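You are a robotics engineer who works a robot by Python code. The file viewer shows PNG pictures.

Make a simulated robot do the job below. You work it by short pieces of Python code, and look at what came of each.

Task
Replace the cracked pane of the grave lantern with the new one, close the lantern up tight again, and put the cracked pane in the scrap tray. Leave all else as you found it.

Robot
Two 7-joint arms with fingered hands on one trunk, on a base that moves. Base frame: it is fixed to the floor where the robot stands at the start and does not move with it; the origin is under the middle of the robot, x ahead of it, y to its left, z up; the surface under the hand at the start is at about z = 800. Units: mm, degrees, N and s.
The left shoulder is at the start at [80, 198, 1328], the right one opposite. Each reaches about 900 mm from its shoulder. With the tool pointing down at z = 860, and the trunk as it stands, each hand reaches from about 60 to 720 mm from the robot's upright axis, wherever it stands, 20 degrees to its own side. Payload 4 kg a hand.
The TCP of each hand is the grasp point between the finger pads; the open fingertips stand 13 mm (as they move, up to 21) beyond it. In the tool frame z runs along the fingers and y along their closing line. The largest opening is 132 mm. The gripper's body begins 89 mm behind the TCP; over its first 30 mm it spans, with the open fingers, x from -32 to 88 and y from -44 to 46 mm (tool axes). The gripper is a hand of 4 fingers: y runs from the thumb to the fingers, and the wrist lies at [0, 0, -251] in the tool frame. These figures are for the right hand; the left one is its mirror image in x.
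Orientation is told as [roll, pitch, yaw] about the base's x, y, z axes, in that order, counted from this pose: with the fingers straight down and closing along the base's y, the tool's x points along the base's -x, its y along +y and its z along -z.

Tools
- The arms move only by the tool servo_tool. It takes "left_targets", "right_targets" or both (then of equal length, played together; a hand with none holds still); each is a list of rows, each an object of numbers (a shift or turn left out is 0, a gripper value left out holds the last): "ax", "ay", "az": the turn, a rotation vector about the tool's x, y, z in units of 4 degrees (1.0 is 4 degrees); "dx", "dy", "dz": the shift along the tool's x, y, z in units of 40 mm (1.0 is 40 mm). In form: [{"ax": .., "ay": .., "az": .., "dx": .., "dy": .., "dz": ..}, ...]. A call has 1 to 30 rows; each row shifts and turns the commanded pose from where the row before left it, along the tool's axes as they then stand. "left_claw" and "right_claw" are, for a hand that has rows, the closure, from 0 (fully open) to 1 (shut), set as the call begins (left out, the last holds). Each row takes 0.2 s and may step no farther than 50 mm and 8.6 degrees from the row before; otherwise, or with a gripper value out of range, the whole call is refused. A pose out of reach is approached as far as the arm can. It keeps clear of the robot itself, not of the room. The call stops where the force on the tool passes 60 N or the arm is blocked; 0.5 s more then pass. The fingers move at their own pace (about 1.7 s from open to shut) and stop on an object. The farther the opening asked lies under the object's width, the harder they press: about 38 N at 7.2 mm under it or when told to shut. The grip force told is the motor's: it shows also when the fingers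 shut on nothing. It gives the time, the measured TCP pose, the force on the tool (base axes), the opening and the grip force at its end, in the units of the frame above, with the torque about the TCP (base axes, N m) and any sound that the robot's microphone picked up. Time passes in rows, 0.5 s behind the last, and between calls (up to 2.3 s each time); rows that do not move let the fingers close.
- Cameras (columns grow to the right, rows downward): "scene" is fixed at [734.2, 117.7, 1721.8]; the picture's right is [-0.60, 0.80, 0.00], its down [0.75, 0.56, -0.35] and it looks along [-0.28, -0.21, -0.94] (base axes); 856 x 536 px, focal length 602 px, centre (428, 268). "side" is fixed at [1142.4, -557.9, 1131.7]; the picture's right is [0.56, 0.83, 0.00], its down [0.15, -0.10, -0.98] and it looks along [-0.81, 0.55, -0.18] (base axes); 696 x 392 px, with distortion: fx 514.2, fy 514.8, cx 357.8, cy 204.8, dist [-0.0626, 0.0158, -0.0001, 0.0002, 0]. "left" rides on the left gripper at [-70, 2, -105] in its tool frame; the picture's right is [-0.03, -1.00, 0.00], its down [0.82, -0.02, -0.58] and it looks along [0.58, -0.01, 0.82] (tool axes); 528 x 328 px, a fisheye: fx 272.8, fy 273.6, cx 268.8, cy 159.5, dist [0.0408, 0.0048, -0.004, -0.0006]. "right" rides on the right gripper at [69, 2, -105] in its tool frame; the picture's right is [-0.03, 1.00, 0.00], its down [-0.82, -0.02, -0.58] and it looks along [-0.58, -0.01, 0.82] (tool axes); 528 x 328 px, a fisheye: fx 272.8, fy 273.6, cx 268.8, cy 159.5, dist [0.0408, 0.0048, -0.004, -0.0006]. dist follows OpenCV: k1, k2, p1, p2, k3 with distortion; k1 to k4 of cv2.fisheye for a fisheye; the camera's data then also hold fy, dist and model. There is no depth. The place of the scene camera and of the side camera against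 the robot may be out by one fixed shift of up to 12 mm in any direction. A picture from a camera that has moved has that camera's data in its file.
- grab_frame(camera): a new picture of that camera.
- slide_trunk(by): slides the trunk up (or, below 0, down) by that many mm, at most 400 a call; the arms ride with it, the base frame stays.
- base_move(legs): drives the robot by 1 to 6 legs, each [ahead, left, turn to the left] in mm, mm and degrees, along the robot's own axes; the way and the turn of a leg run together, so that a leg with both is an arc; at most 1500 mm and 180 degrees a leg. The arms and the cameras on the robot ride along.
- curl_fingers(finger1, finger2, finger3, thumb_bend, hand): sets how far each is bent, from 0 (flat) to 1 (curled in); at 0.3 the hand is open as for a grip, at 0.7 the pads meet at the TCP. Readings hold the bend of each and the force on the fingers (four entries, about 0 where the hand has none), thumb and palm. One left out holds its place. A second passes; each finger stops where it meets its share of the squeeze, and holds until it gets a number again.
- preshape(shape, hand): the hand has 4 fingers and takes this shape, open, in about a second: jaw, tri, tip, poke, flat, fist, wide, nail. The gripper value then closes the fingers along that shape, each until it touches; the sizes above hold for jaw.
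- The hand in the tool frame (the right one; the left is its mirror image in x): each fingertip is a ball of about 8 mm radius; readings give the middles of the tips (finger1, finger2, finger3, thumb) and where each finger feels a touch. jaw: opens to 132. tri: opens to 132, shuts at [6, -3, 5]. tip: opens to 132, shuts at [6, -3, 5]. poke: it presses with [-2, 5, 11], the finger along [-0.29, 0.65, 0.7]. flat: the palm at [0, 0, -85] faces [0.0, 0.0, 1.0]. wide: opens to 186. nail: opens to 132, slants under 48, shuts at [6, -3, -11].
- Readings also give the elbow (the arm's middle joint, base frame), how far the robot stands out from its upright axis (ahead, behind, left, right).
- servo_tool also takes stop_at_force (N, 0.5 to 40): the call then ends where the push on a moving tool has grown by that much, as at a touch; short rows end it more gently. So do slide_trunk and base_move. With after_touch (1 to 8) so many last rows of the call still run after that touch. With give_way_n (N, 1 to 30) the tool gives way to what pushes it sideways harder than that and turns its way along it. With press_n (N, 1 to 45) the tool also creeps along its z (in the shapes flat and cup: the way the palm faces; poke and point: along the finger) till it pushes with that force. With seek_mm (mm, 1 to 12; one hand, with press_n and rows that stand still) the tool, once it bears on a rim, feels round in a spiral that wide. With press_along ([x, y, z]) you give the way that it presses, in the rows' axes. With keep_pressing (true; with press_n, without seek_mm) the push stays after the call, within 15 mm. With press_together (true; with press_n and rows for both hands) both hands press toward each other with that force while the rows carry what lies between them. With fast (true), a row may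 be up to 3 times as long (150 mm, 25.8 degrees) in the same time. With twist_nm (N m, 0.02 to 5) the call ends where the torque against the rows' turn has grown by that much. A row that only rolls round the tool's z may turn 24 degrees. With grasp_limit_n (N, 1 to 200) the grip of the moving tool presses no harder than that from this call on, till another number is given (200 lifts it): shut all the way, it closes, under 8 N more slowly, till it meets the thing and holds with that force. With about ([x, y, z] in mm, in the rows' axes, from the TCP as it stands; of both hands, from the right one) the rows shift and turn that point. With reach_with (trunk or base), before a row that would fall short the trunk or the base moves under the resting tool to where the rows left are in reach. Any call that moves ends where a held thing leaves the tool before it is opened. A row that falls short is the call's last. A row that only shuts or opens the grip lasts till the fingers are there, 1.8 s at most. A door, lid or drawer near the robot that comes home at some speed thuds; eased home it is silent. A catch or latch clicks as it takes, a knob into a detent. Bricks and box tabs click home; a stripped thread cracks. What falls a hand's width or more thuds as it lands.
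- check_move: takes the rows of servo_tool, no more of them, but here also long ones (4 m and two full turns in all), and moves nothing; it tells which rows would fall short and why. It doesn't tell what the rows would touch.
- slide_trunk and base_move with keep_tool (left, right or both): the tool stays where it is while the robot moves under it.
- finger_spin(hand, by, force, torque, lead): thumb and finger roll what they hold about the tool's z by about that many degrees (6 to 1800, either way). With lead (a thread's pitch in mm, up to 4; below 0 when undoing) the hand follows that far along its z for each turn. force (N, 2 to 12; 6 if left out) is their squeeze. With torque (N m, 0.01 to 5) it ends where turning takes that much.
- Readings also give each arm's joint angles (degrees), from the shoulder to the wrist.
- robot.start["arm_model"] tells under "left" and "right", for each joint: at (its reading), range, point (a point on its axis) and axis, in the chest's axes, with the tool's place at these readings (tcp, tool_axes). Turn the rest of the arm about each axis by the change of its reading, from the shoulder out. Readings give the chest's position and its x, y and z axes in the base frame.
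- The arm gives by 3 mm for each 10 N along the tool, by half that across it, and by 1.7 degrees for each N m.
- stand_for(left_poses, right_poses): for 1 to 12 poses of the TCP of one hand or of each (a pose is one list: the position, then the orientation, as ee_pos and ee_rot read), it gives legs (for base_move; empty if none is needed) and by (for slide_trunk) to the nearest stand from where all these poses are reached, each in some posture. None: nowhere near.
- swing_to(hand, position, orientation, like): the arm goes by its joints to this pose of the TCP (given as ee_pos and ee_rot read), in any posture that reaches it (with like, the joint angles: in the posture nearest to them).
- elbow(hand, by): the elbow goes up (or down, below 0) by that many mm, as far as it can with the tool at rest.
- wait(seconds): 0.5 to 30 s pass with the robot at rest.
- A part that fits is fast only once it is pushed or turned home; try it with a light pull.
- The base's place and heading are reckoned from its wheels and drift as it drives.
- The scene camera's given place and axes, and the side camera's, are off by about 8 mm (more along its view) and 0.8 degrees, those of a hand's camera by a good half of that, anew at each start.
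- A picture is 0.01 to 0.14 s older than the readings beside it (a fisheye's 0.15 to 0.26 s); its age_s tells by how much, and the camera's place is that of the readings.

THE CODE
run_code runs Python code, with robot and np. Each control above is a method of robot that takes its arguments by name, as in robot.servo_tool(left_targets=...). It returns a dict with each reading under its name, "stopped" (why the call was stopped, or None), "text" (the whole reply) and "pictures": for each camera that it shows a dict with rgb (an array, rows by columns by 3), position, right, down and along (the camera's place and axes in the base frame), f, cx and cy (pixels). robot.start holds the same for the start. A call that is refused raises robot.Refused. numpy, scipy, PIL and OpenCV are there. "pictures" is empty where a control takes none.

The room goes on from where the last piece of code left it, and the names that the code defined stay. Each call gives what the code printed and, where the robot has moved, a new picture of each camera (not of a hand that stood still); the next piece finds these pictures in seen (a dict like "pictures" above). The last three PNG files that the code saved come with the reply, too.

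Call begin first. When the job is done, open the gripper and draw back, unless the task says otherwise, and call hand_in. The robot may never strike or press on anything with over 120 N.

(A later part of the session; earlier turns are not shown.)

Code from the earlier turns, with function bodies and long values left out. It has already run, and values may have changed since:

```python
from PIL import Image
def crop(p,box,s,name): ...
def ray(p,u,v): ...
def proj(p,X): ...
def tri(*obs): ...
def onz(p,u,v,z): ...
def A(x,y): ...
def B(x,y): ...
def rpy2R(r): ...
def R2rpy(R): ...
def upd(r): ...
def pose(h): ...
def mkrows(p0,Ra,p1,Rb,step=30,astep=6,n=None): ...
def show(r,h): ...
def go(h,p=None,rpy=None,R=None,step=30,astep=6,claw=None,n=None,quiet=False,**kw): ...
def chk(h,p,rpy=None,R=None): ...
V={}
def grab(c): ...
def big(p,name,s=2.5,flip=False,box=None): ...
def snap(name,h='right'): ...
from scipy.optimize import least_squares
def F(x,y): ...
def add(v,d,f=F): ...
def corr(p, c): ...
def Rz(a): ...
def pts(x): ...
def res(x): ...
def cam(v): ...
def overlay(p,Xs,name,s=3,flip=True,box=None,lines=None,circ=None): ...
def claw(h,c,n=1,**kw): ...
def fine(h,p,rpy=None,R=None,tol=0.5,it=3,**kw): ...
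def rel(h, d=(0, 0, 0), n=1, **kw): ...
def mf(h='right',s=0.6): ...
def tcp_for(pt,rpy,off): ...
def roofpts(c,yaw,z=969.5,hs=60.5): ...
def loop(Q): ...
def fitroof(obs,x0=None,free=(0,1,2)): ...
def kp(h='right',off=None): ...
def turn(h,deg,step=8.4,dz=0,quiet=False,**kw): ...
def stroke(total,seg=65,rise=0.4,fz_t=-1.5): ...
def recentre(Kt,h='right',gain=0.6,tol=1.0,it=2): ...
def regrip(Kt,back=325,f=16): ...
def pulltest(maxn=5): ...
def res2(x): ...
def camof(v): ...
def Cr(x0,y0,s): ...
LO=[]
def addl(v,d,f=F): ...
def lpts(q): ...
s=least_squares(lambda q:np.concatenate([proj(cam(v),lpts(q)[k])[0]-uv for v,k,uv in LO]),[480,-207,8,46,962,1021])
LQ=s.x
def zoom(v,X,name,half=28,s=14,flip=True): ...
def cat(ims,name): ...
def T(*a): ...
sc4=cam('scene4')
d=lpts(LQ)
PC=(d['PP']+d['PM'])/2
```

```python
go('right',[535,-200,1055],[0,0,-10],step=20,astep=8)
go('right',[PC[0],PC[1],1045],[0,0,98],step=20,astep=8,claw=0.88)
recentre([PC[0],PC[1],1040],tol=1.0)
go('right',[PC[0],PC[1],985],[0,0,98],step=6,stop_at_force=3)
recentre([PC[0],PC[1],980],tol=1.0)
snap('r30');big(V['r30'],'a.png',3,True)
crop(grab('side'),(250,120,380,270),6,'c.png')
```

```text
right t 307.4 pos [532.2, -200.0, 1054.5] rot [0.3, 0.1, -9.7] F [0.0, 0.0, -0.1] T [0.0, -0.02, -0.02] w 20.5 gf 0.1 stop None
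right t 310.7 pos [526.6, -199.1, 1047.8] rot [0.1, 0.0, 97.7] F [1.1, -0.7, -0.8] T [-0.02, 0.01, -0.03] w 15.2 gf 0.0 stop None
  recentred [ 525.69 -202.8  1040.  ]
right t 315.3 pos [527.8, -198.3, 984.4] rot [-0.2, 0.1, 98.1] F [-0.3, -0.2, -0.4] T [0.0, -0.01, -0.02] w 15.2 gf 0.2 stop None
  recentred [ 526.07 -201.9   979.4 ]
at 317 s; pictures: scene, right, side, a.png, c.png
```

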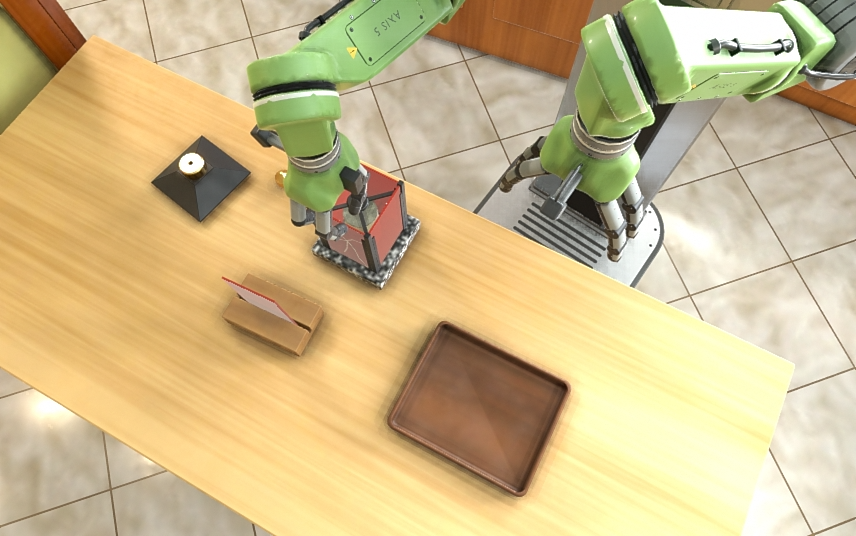

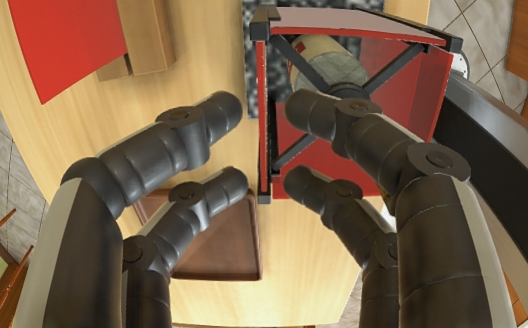

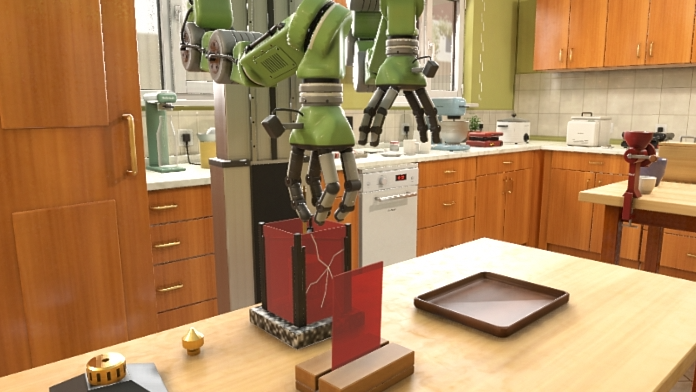

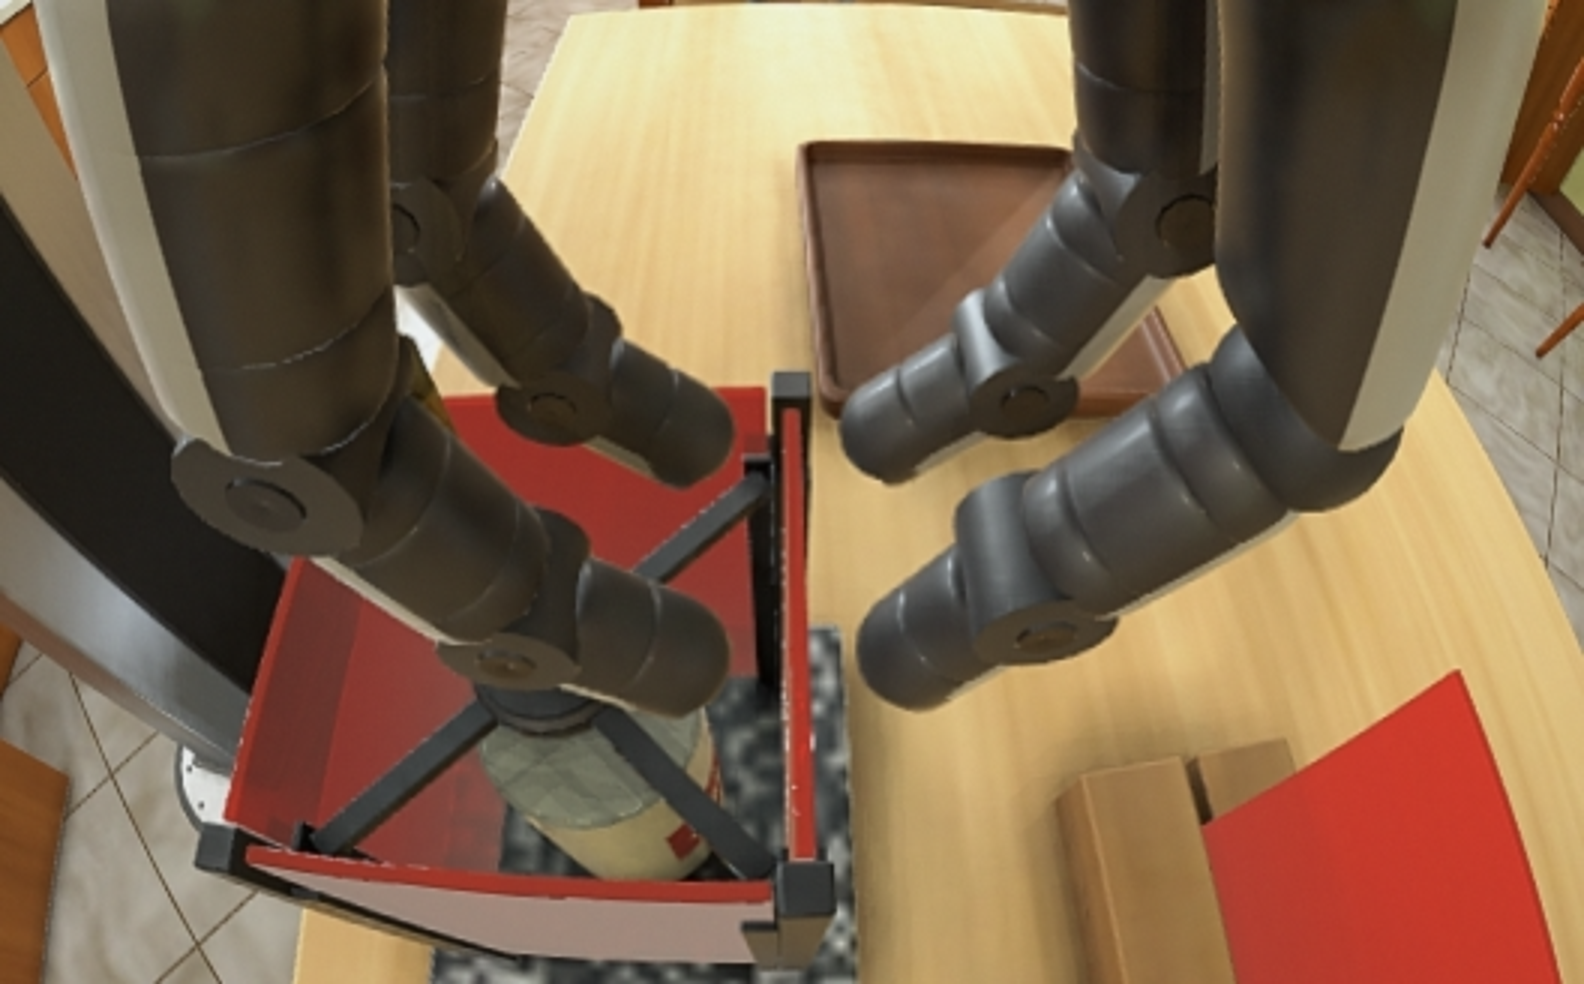

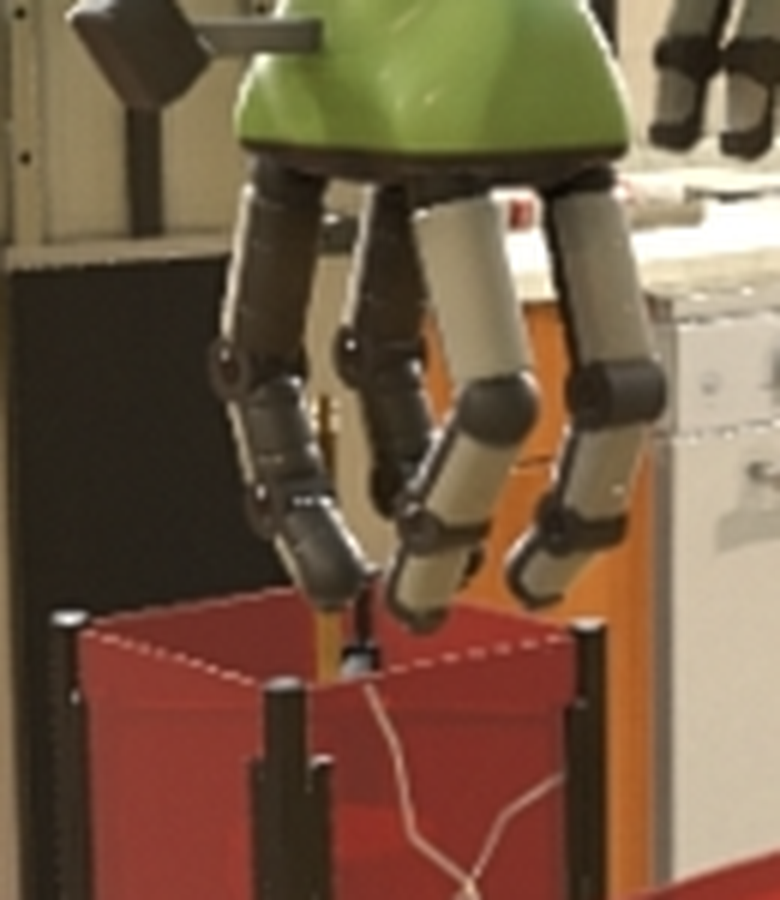

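```python
r=rel('right',(0,0,-24.5),n=10,stop_at_force=3);mf()
snap('r31');big(V['r31'],'a.png',3,True)
if not r['stopped']:
    r=claw('right',1.0,6,grasp_limit_n=14);mf()
    snap('r32');big(V['r32'],'b.png',3,True)
V['side7']=grab('side');crop(V['side7'],(250,120,380,270),6,'c.png')
```

```text
right t 319.3 pos [524.8, -202.3, 960.4] rot [0.3, 0.0, 98.2] F [-0.1, -0.2, 0.5] T [0.0, 0.0, 0.01] w 15.2 gf 0.1 stop None
  meanF [0.04, -0.39, -0.13] T [0.0, 0.0, 0.0] pos [524.8, -202.3, 960.6] [0.3, 0.0, 98.2] ff [0.0, 0.0, 0.0, 0.0, 0.0, 0.0] None
right t 322.2 pos [525.2, -202.3, 960.1] rot [0.2, 0.0, 98.3] F [1.9, 0.9, 0.0] T [-0.02, -0.03, 0.02] w 0.0 gf 14.3 stop None
  tips [[17.8, 7.3, 5.4], [-17.6, 6.3, 5.0], [-17.4, -7.3, 5.1], [18.4, -6.2, 5.1]] ff [12.5, 13.1, 13.2, 0.0, 13.7, 0.0]
  meanF [1.23, -0.04, -0.24] T [-0.02, 0.01, -0.01] pos [525.2, -202.3, 960.2] [0.2, 0.0, 98.3] ff [12.6, 13.0, 13.1, 0.0, 13.7, 0.0] [[18.0, 1.9, 4.8], [-18.4, 0.5, 4.8], [-18.1, -2.5, 4.3], [17.6, -0.5, 4.3]]
at 323 s; pictures: scene, right, side, a.png, b.png, c.png
```

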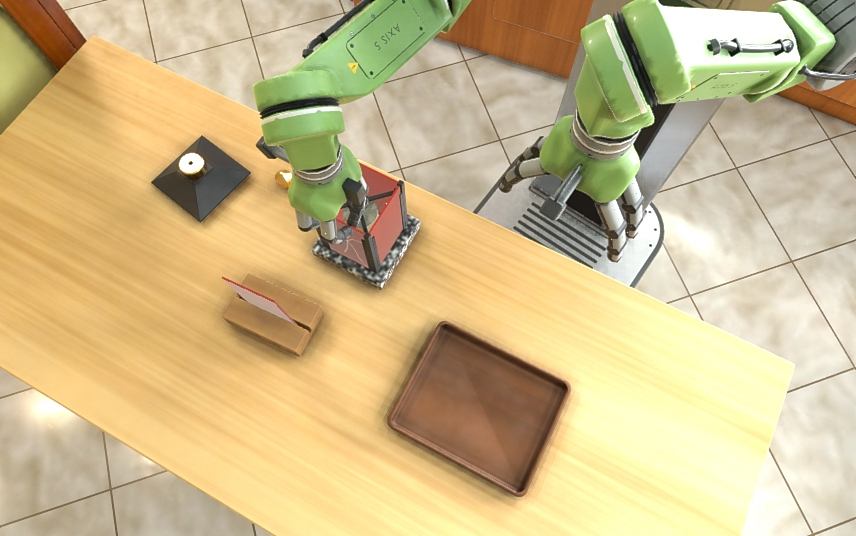

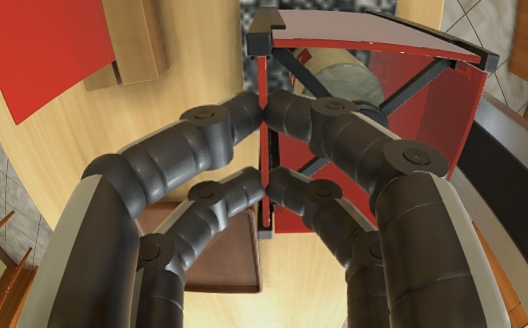

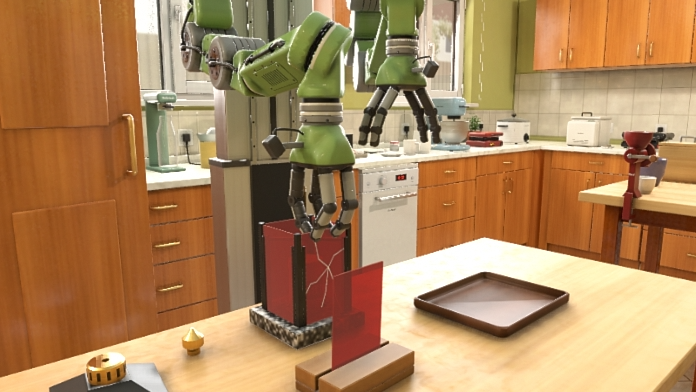

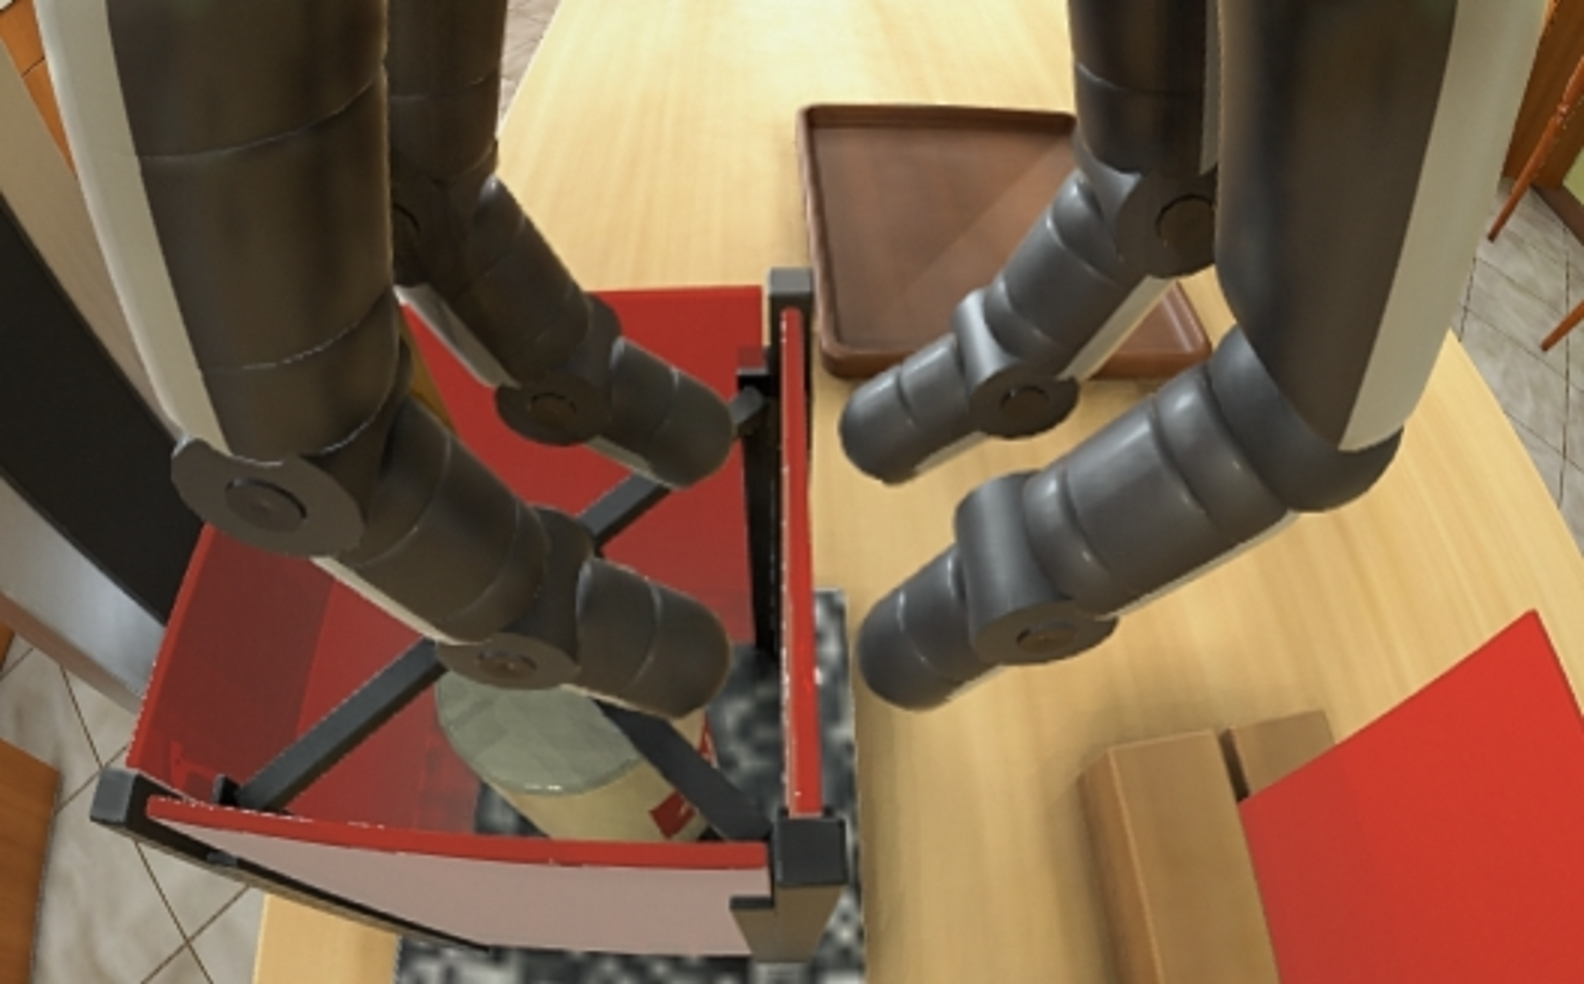

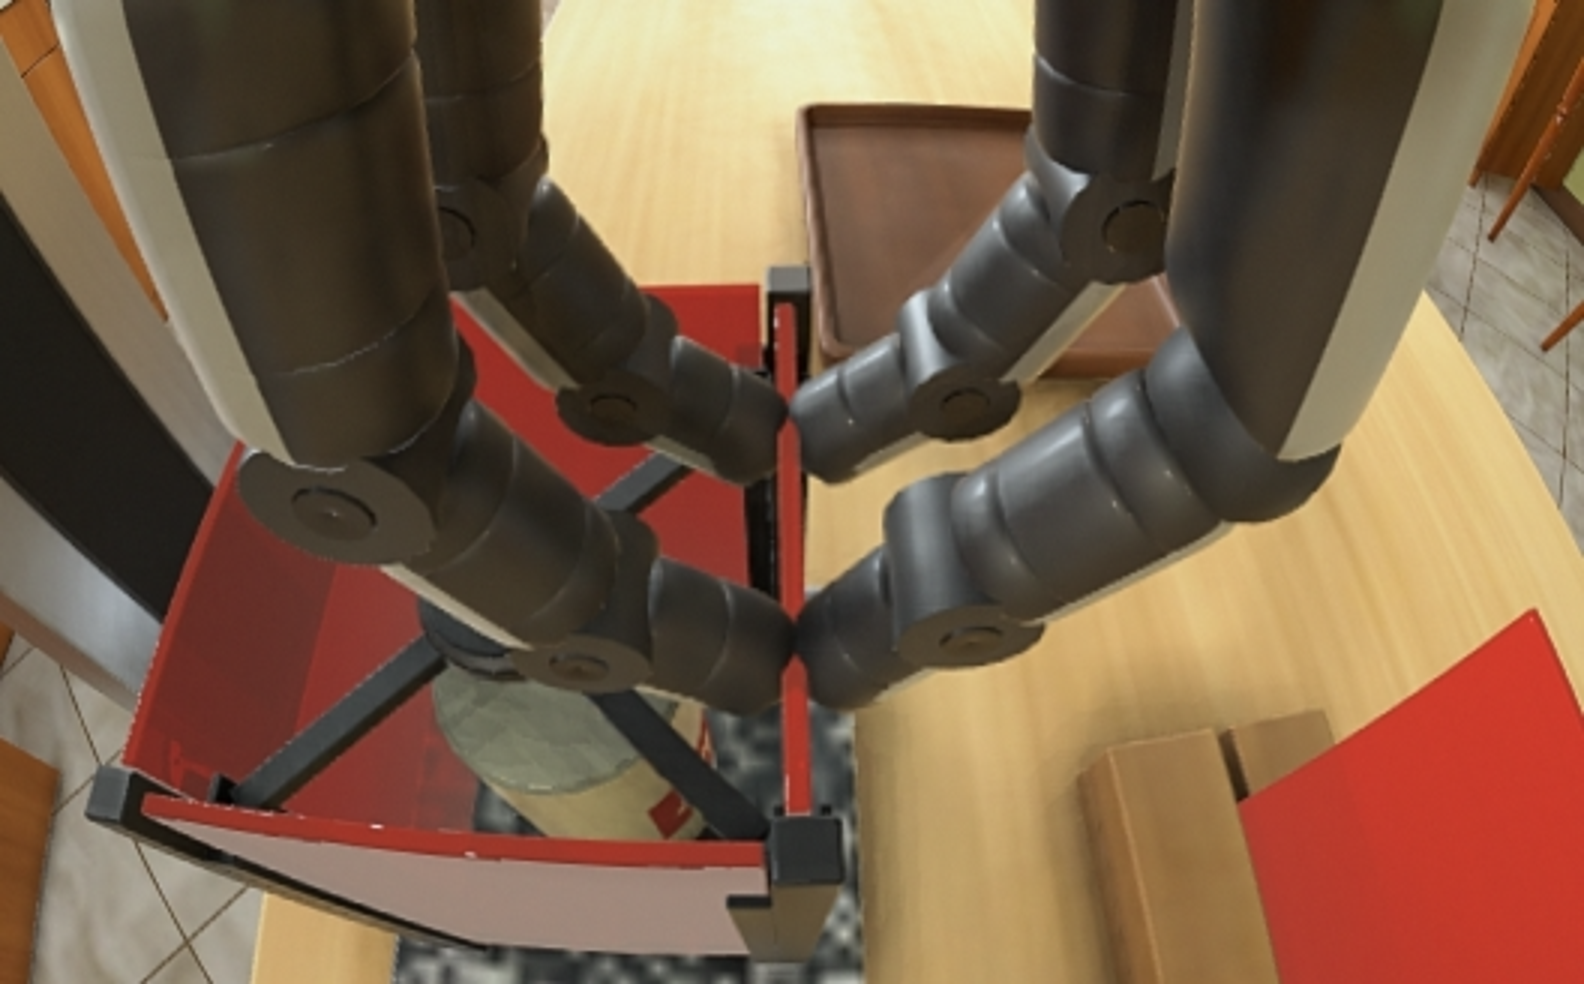

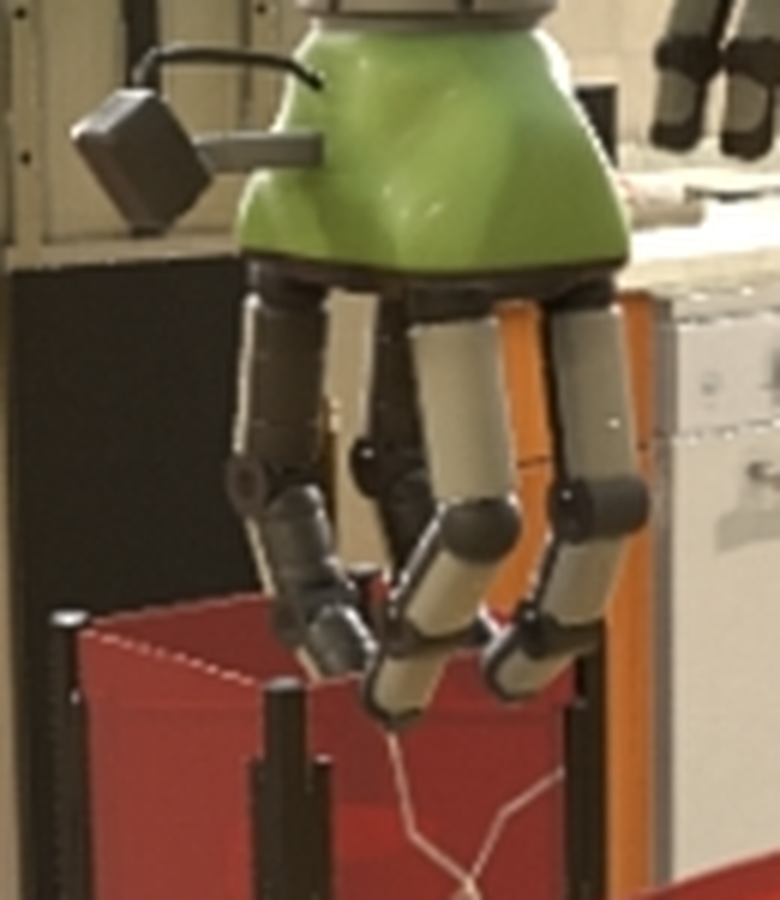

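```python
r=claw('right',0.9,3)
r=rel('right',(0.6,0.8,-3.5),n=3,stop_at_force=3);mf()
r=claw('right',1.0,6,grasp_limit_n=16);mf()
snap('r33');big(V['r33'],'a.png',3,True)
PANE_GRIP=pose('right')
LOG=[]
for i in range(3):
    r=rel('right',(0,0,6),n=3,stop_at_force=6);r=mf();LOG.append((pose('right')[0],r['right_mean force']))
    if np.linalg.norm(r['right_mean force'])>5:break
snap('r34');big(V['r34'],'b.png',3,True)
crop(grab('side'),(240,120,380,350),4.5,'c.png')
```

```text
right t 324.9 pos [524.9, -202.3, 960.6] rot [0.3, 0.0, 98.2] F [0.3, -0.6, -0.5] T [0.02, -0.02, -0.01] w 13.2 gf 0.0 stop None
  tips [[18.3, 13.4, 5.2], [-18.3, 13.8, 4.9], [-18.4, -14.0, 4.8], [18.6, -15.4, 4.1]] ff [0.0, 0.0, 0.0, 0.0, 0.0, 0.0]
right t 325.9 pos [526.0, -201.1, 956.8] rot [0.3, 0.0, 98.2] F [0.2, 0.0, 0.6] T [-0.04, -0.03, 0.0] w 13.2 gf 0.0 stop None
  meanF [-0.09, 0.13, 0.78] T [0.01, -0.01, -0.02] pos [526.0, -201.2, 956.9] [0.3, 0.0, 98.2] ff [0.0, 0.0, 0.0, 0.0, 0.0, 0.0] None
right t 328.2 pos [525.9, -201.2, 956.6] rot [0.3, 0.0, 98.2] F [-0.1, 1.3, -0.2] T [0.01, 0.0, 0.04] w 0.1 gf 16.2 stop None
  tips [[18.4, 6.3, 4.8], [-17.2, 6.0, 5.3], [-17.8, -8.2, 4.5], [17.9, -7.2, 5.5]] ff [13.7, 14.6, 13.7, 0.0, 14.1, 0.0]
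  meanF [-0.49, 0.1, 0.03] T [0.0, -0.01, -0.03] pos [525.9, -201.2, 956.6] [0.3, 0.0, 98.3] ff [13.6, 14.6, 13.7, 0.0, 14.1, 0.0] [[18.9, 1.5, 5.1], [-18.5, 1.1, 5.0], [-18.6, -2.0, 4.8], [17.7, -2.3, 5.7]]
right t 330.3 pos [525.4, -201.2, 963.9] rot [0.2, 0.0, 98.3] F [-0.5, -0.1, -1.7] T [-0.02, 0.04, 0.04] w 0.1 gf 15.6 stop None
  meanF [-0.7, -0.11, -1.13] T [0.0, 0.02, 0.03] pos [525.4, -201.1, 963.8] [0.3, 0.0, 98.3] ff [13.8, 14.9, 13.5, 0.0, 14.3, 0.0] [[17.9, 1.3, 5.3], [-17.6, 1.1, 5.5], [-18.7, -1.6, 4.8], [17.2, -2.1, 5.3]]
right t 331.9 pos [526.5, -201.4, 968.6] rot [0.3, 0.0, 98.2] F [-1.1, -0.2, -1.6] T [-0.04, 0.01, 0.02] w 0.1 gf 16.5 stop None
  meanF [-0.5, -0.48, -1.11] T [-0.03, -0.04, 0.05] pos [526.5, -201.4, 968.7] [0.3, 0.0, 98.3] ff [13.7, 15.0, 13.6, 0.0, 14.4, 0.1] [[17.7, 1.3, 5.4], [-17.5, 0.7, 4.8], [-17.4, -2.3, 4.7], [17.7, -1.9, 4.8]]
right t 333.4 pos [526.8, -201.9, 975.2] rot [0.2, 0.0, 98.3] F [0.1, 0.4, -1.3] T [0.0, 0.02, -0.01] w 0.1 gf 16.1 stop None
  meanF [-0.71, 0.07, -0.6] T [0.01, 0.03, 0.04] pos [526.7, -201.9, 975.1] [0.3, 0.0, 98.3] ff [13.6, 15.2, 13.7, 0.0, 14.4, 0.0] [[17.7, 0.9, 5.1], [-18.0, 1.0, 4.9], [-18.3, -1.8, 4.9], [18.5, -2.5, 5.1]]
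at 335 s; pictures: scene, right, side, a.png, b.png, c.png
```

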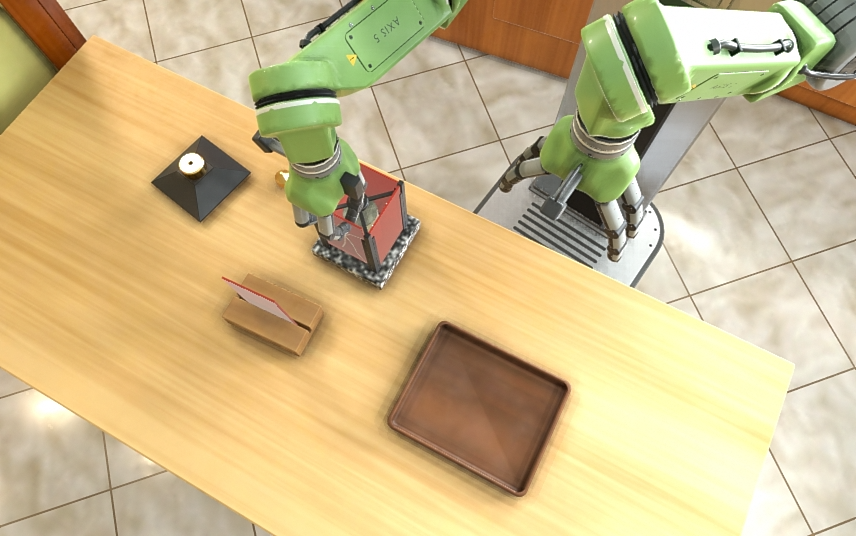

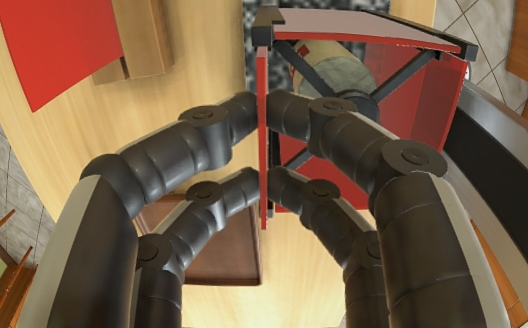

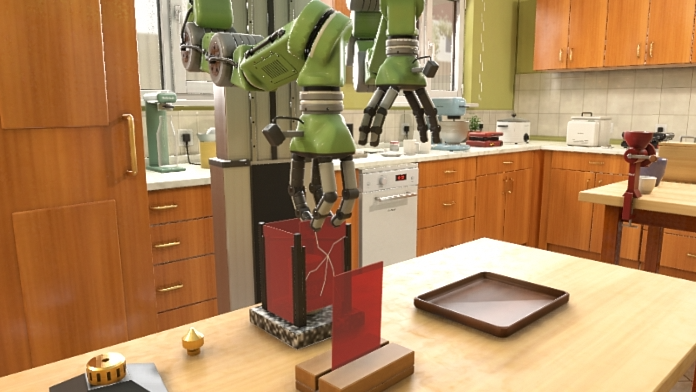

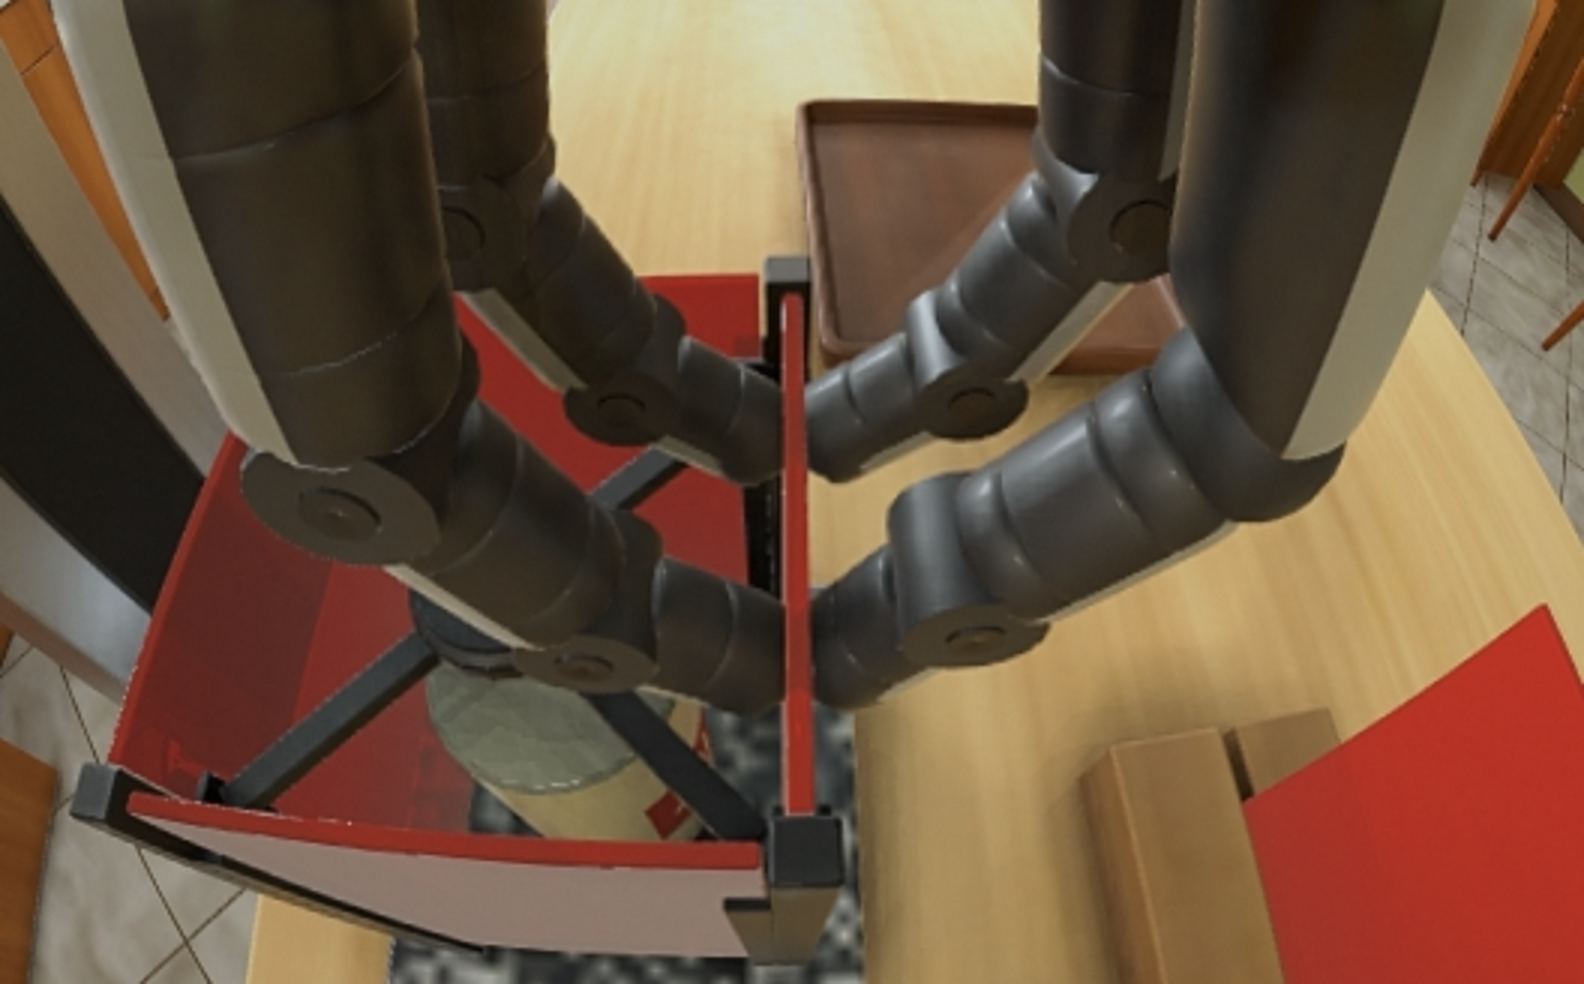

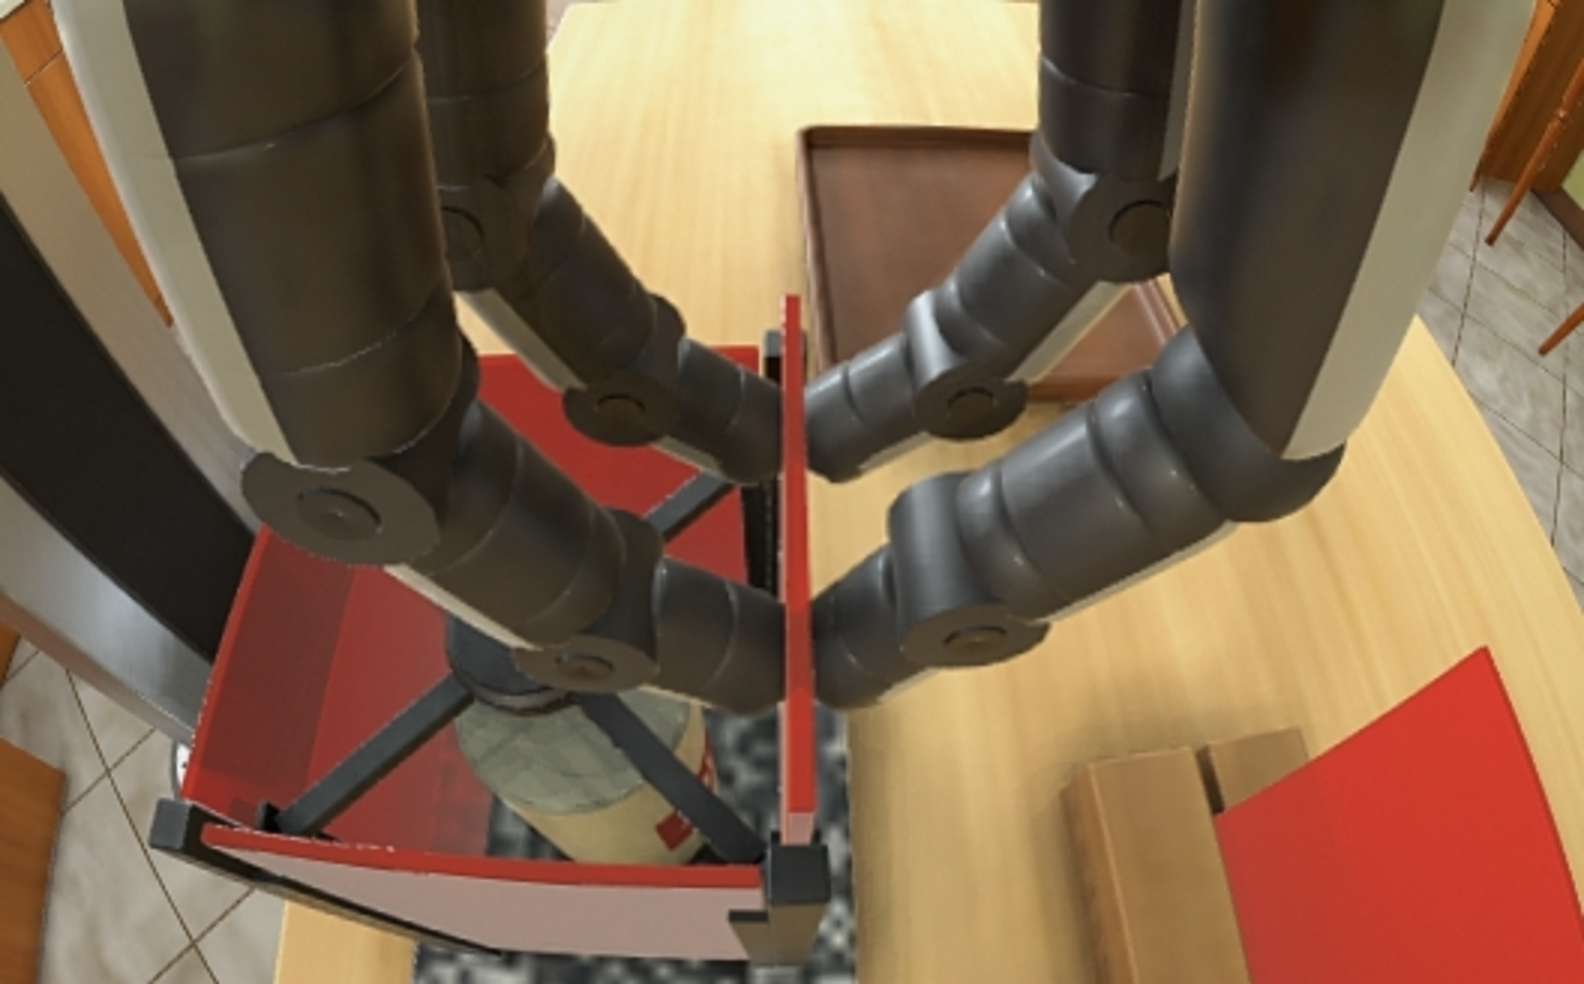

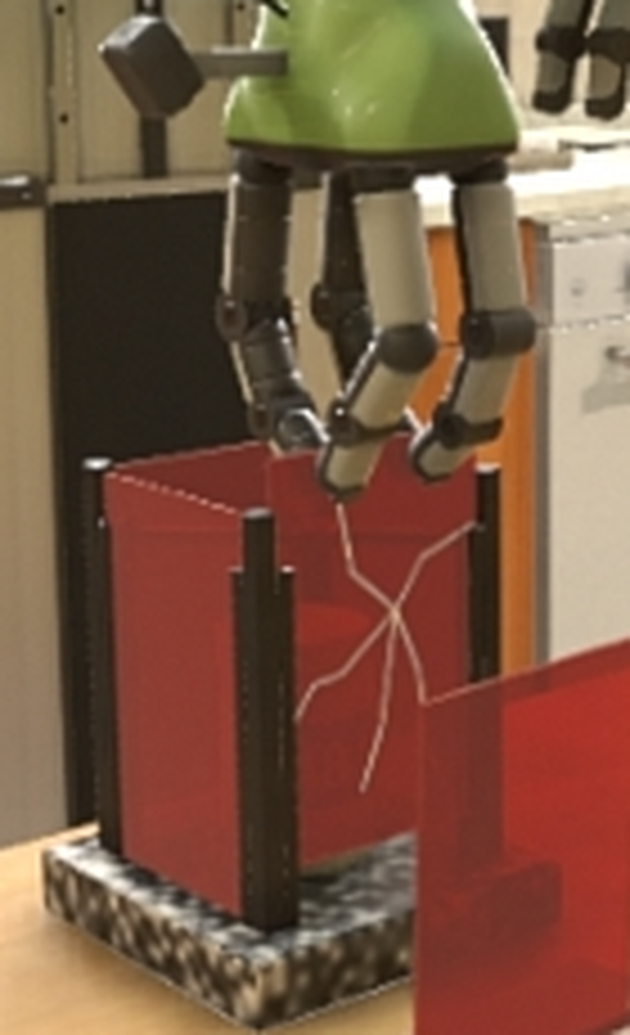

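```python
REF={}
for dz in [25,25,25,20,12,10,12,8]:
    r=rel('right',(0,0,dz),n=max(2,dz//5),stop_at_force=6);r=upd(robot.wait(seconds=0.5))
    p=pose('right')[0];LOG.append((p,r['right_mean force']));print('   ',p,r['right_mean force'])
    if p[2]>1060: REF[round(p[2])]=(grab('right'),grab('side'),pose('right'))
    if np.linalg.norm(r['right_mean force'])>5:break
print(list(REF))
k=sorted(REF)[1];big(REF[k][0],'a.png',3,True)
cat([Image.fromarray(REF[k][1]['rgb']).crop((285,205,365,265)).resize((480,360),Image.BICUBIC) for k in sorted(REF)[:4]],'b.png')
crop(grab('side'),(240,60,380,290),4.5,'c.png')
```

```text
right t 335.9 pos [526.3, -200.4, 1002.3] rot [0.2, 0.0, 98.2] F [-0.9, 0.4, -0.9] T [0.0, -0.01, 0.0] w 0.1 gf 16.0 stop None
    [ 526.5 -200.4 1002. ] [-0.08, -0.07, -0.98]
right t 337.8 pos [524.5, -202.0, 1025.4] rot [0.2, 0.0, 98.3] F [0.5, 0.9, -0.8] T [0.01, 0.0, 0.08] w 0.1 gf 16.2 stop None
    [ 524.9 -201.9 1025.5] [0.02, -0.13, -0.94]
right t 339.7 pos [524.7, -202.0, 1050.7] rot [0.2, 0.0, 98.2] F [0.2, -0.5, -1.2] T [-0.01, 0.01, 0.01] w 0.1 gf 16.0 stop None
    [ 524.8 -201.9 1050.6] [-0.05, 0.01, -0.97]
right t 341.4 pos [527.0, -202.7, 1071.1] rot [0.2, 0.0, 98.2] F [-0.6, -0.5, -1.2] T [0.01, -0.02, -0.05] w 0.1 gf 16.1 stop None
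    [ 527.1 -202.7 1070.8] [-0.47, 0.38, -0.54]
right t 342.8 pos [525.7, -202.7, 1082.3] rot [0.2, -0.1, 98.2] F [0.6, -0.8, -0.2] T [0.02, 0.02, 0.01] w 0.1 gf 16.1 stop None
    [ 525.7 -202.8 1082.3] [0.23, 0.48, -0.55]
right t 344.2 pos [525.9, -202.9, 1093.7] rot [0.3, 0.0, 98.2] F [-0.2, 0.0, -0.5] T [0.03, -0.03, -0.01] w 0.1 gf 16.5 stop None
    [ 525.7 -202.8 1093.6] [0.19, 0.4, -0.97]
right t 345.6 pos [527.6, -202.4, 1105.4] rot [0.2, 0.0, 98.3] F [0.5, 0.1, -0.7] T [0.02, -0.01, -0.02] w 0.1 gf 15.9 stop None
    [ 527.3 -202.5 1105.1] [-0.22, 0.3, -0.85]
right t 347.0 pos [526.9, -202.8, 1113.6] rot [0.2, 0.0, 98.2] F [0.3, 0.0, -0.3] T [-0.03, 0.01, -0.01] w 0.1 gf 16.1 stop None
    [ 527.  -202.7 1113.3] [0.05, -0.16, -0.6]
[1071, 1082, 1094, 1105, 1113]
at 348 s; pictures: scene, right, side, a.png, b.png, c.png
```

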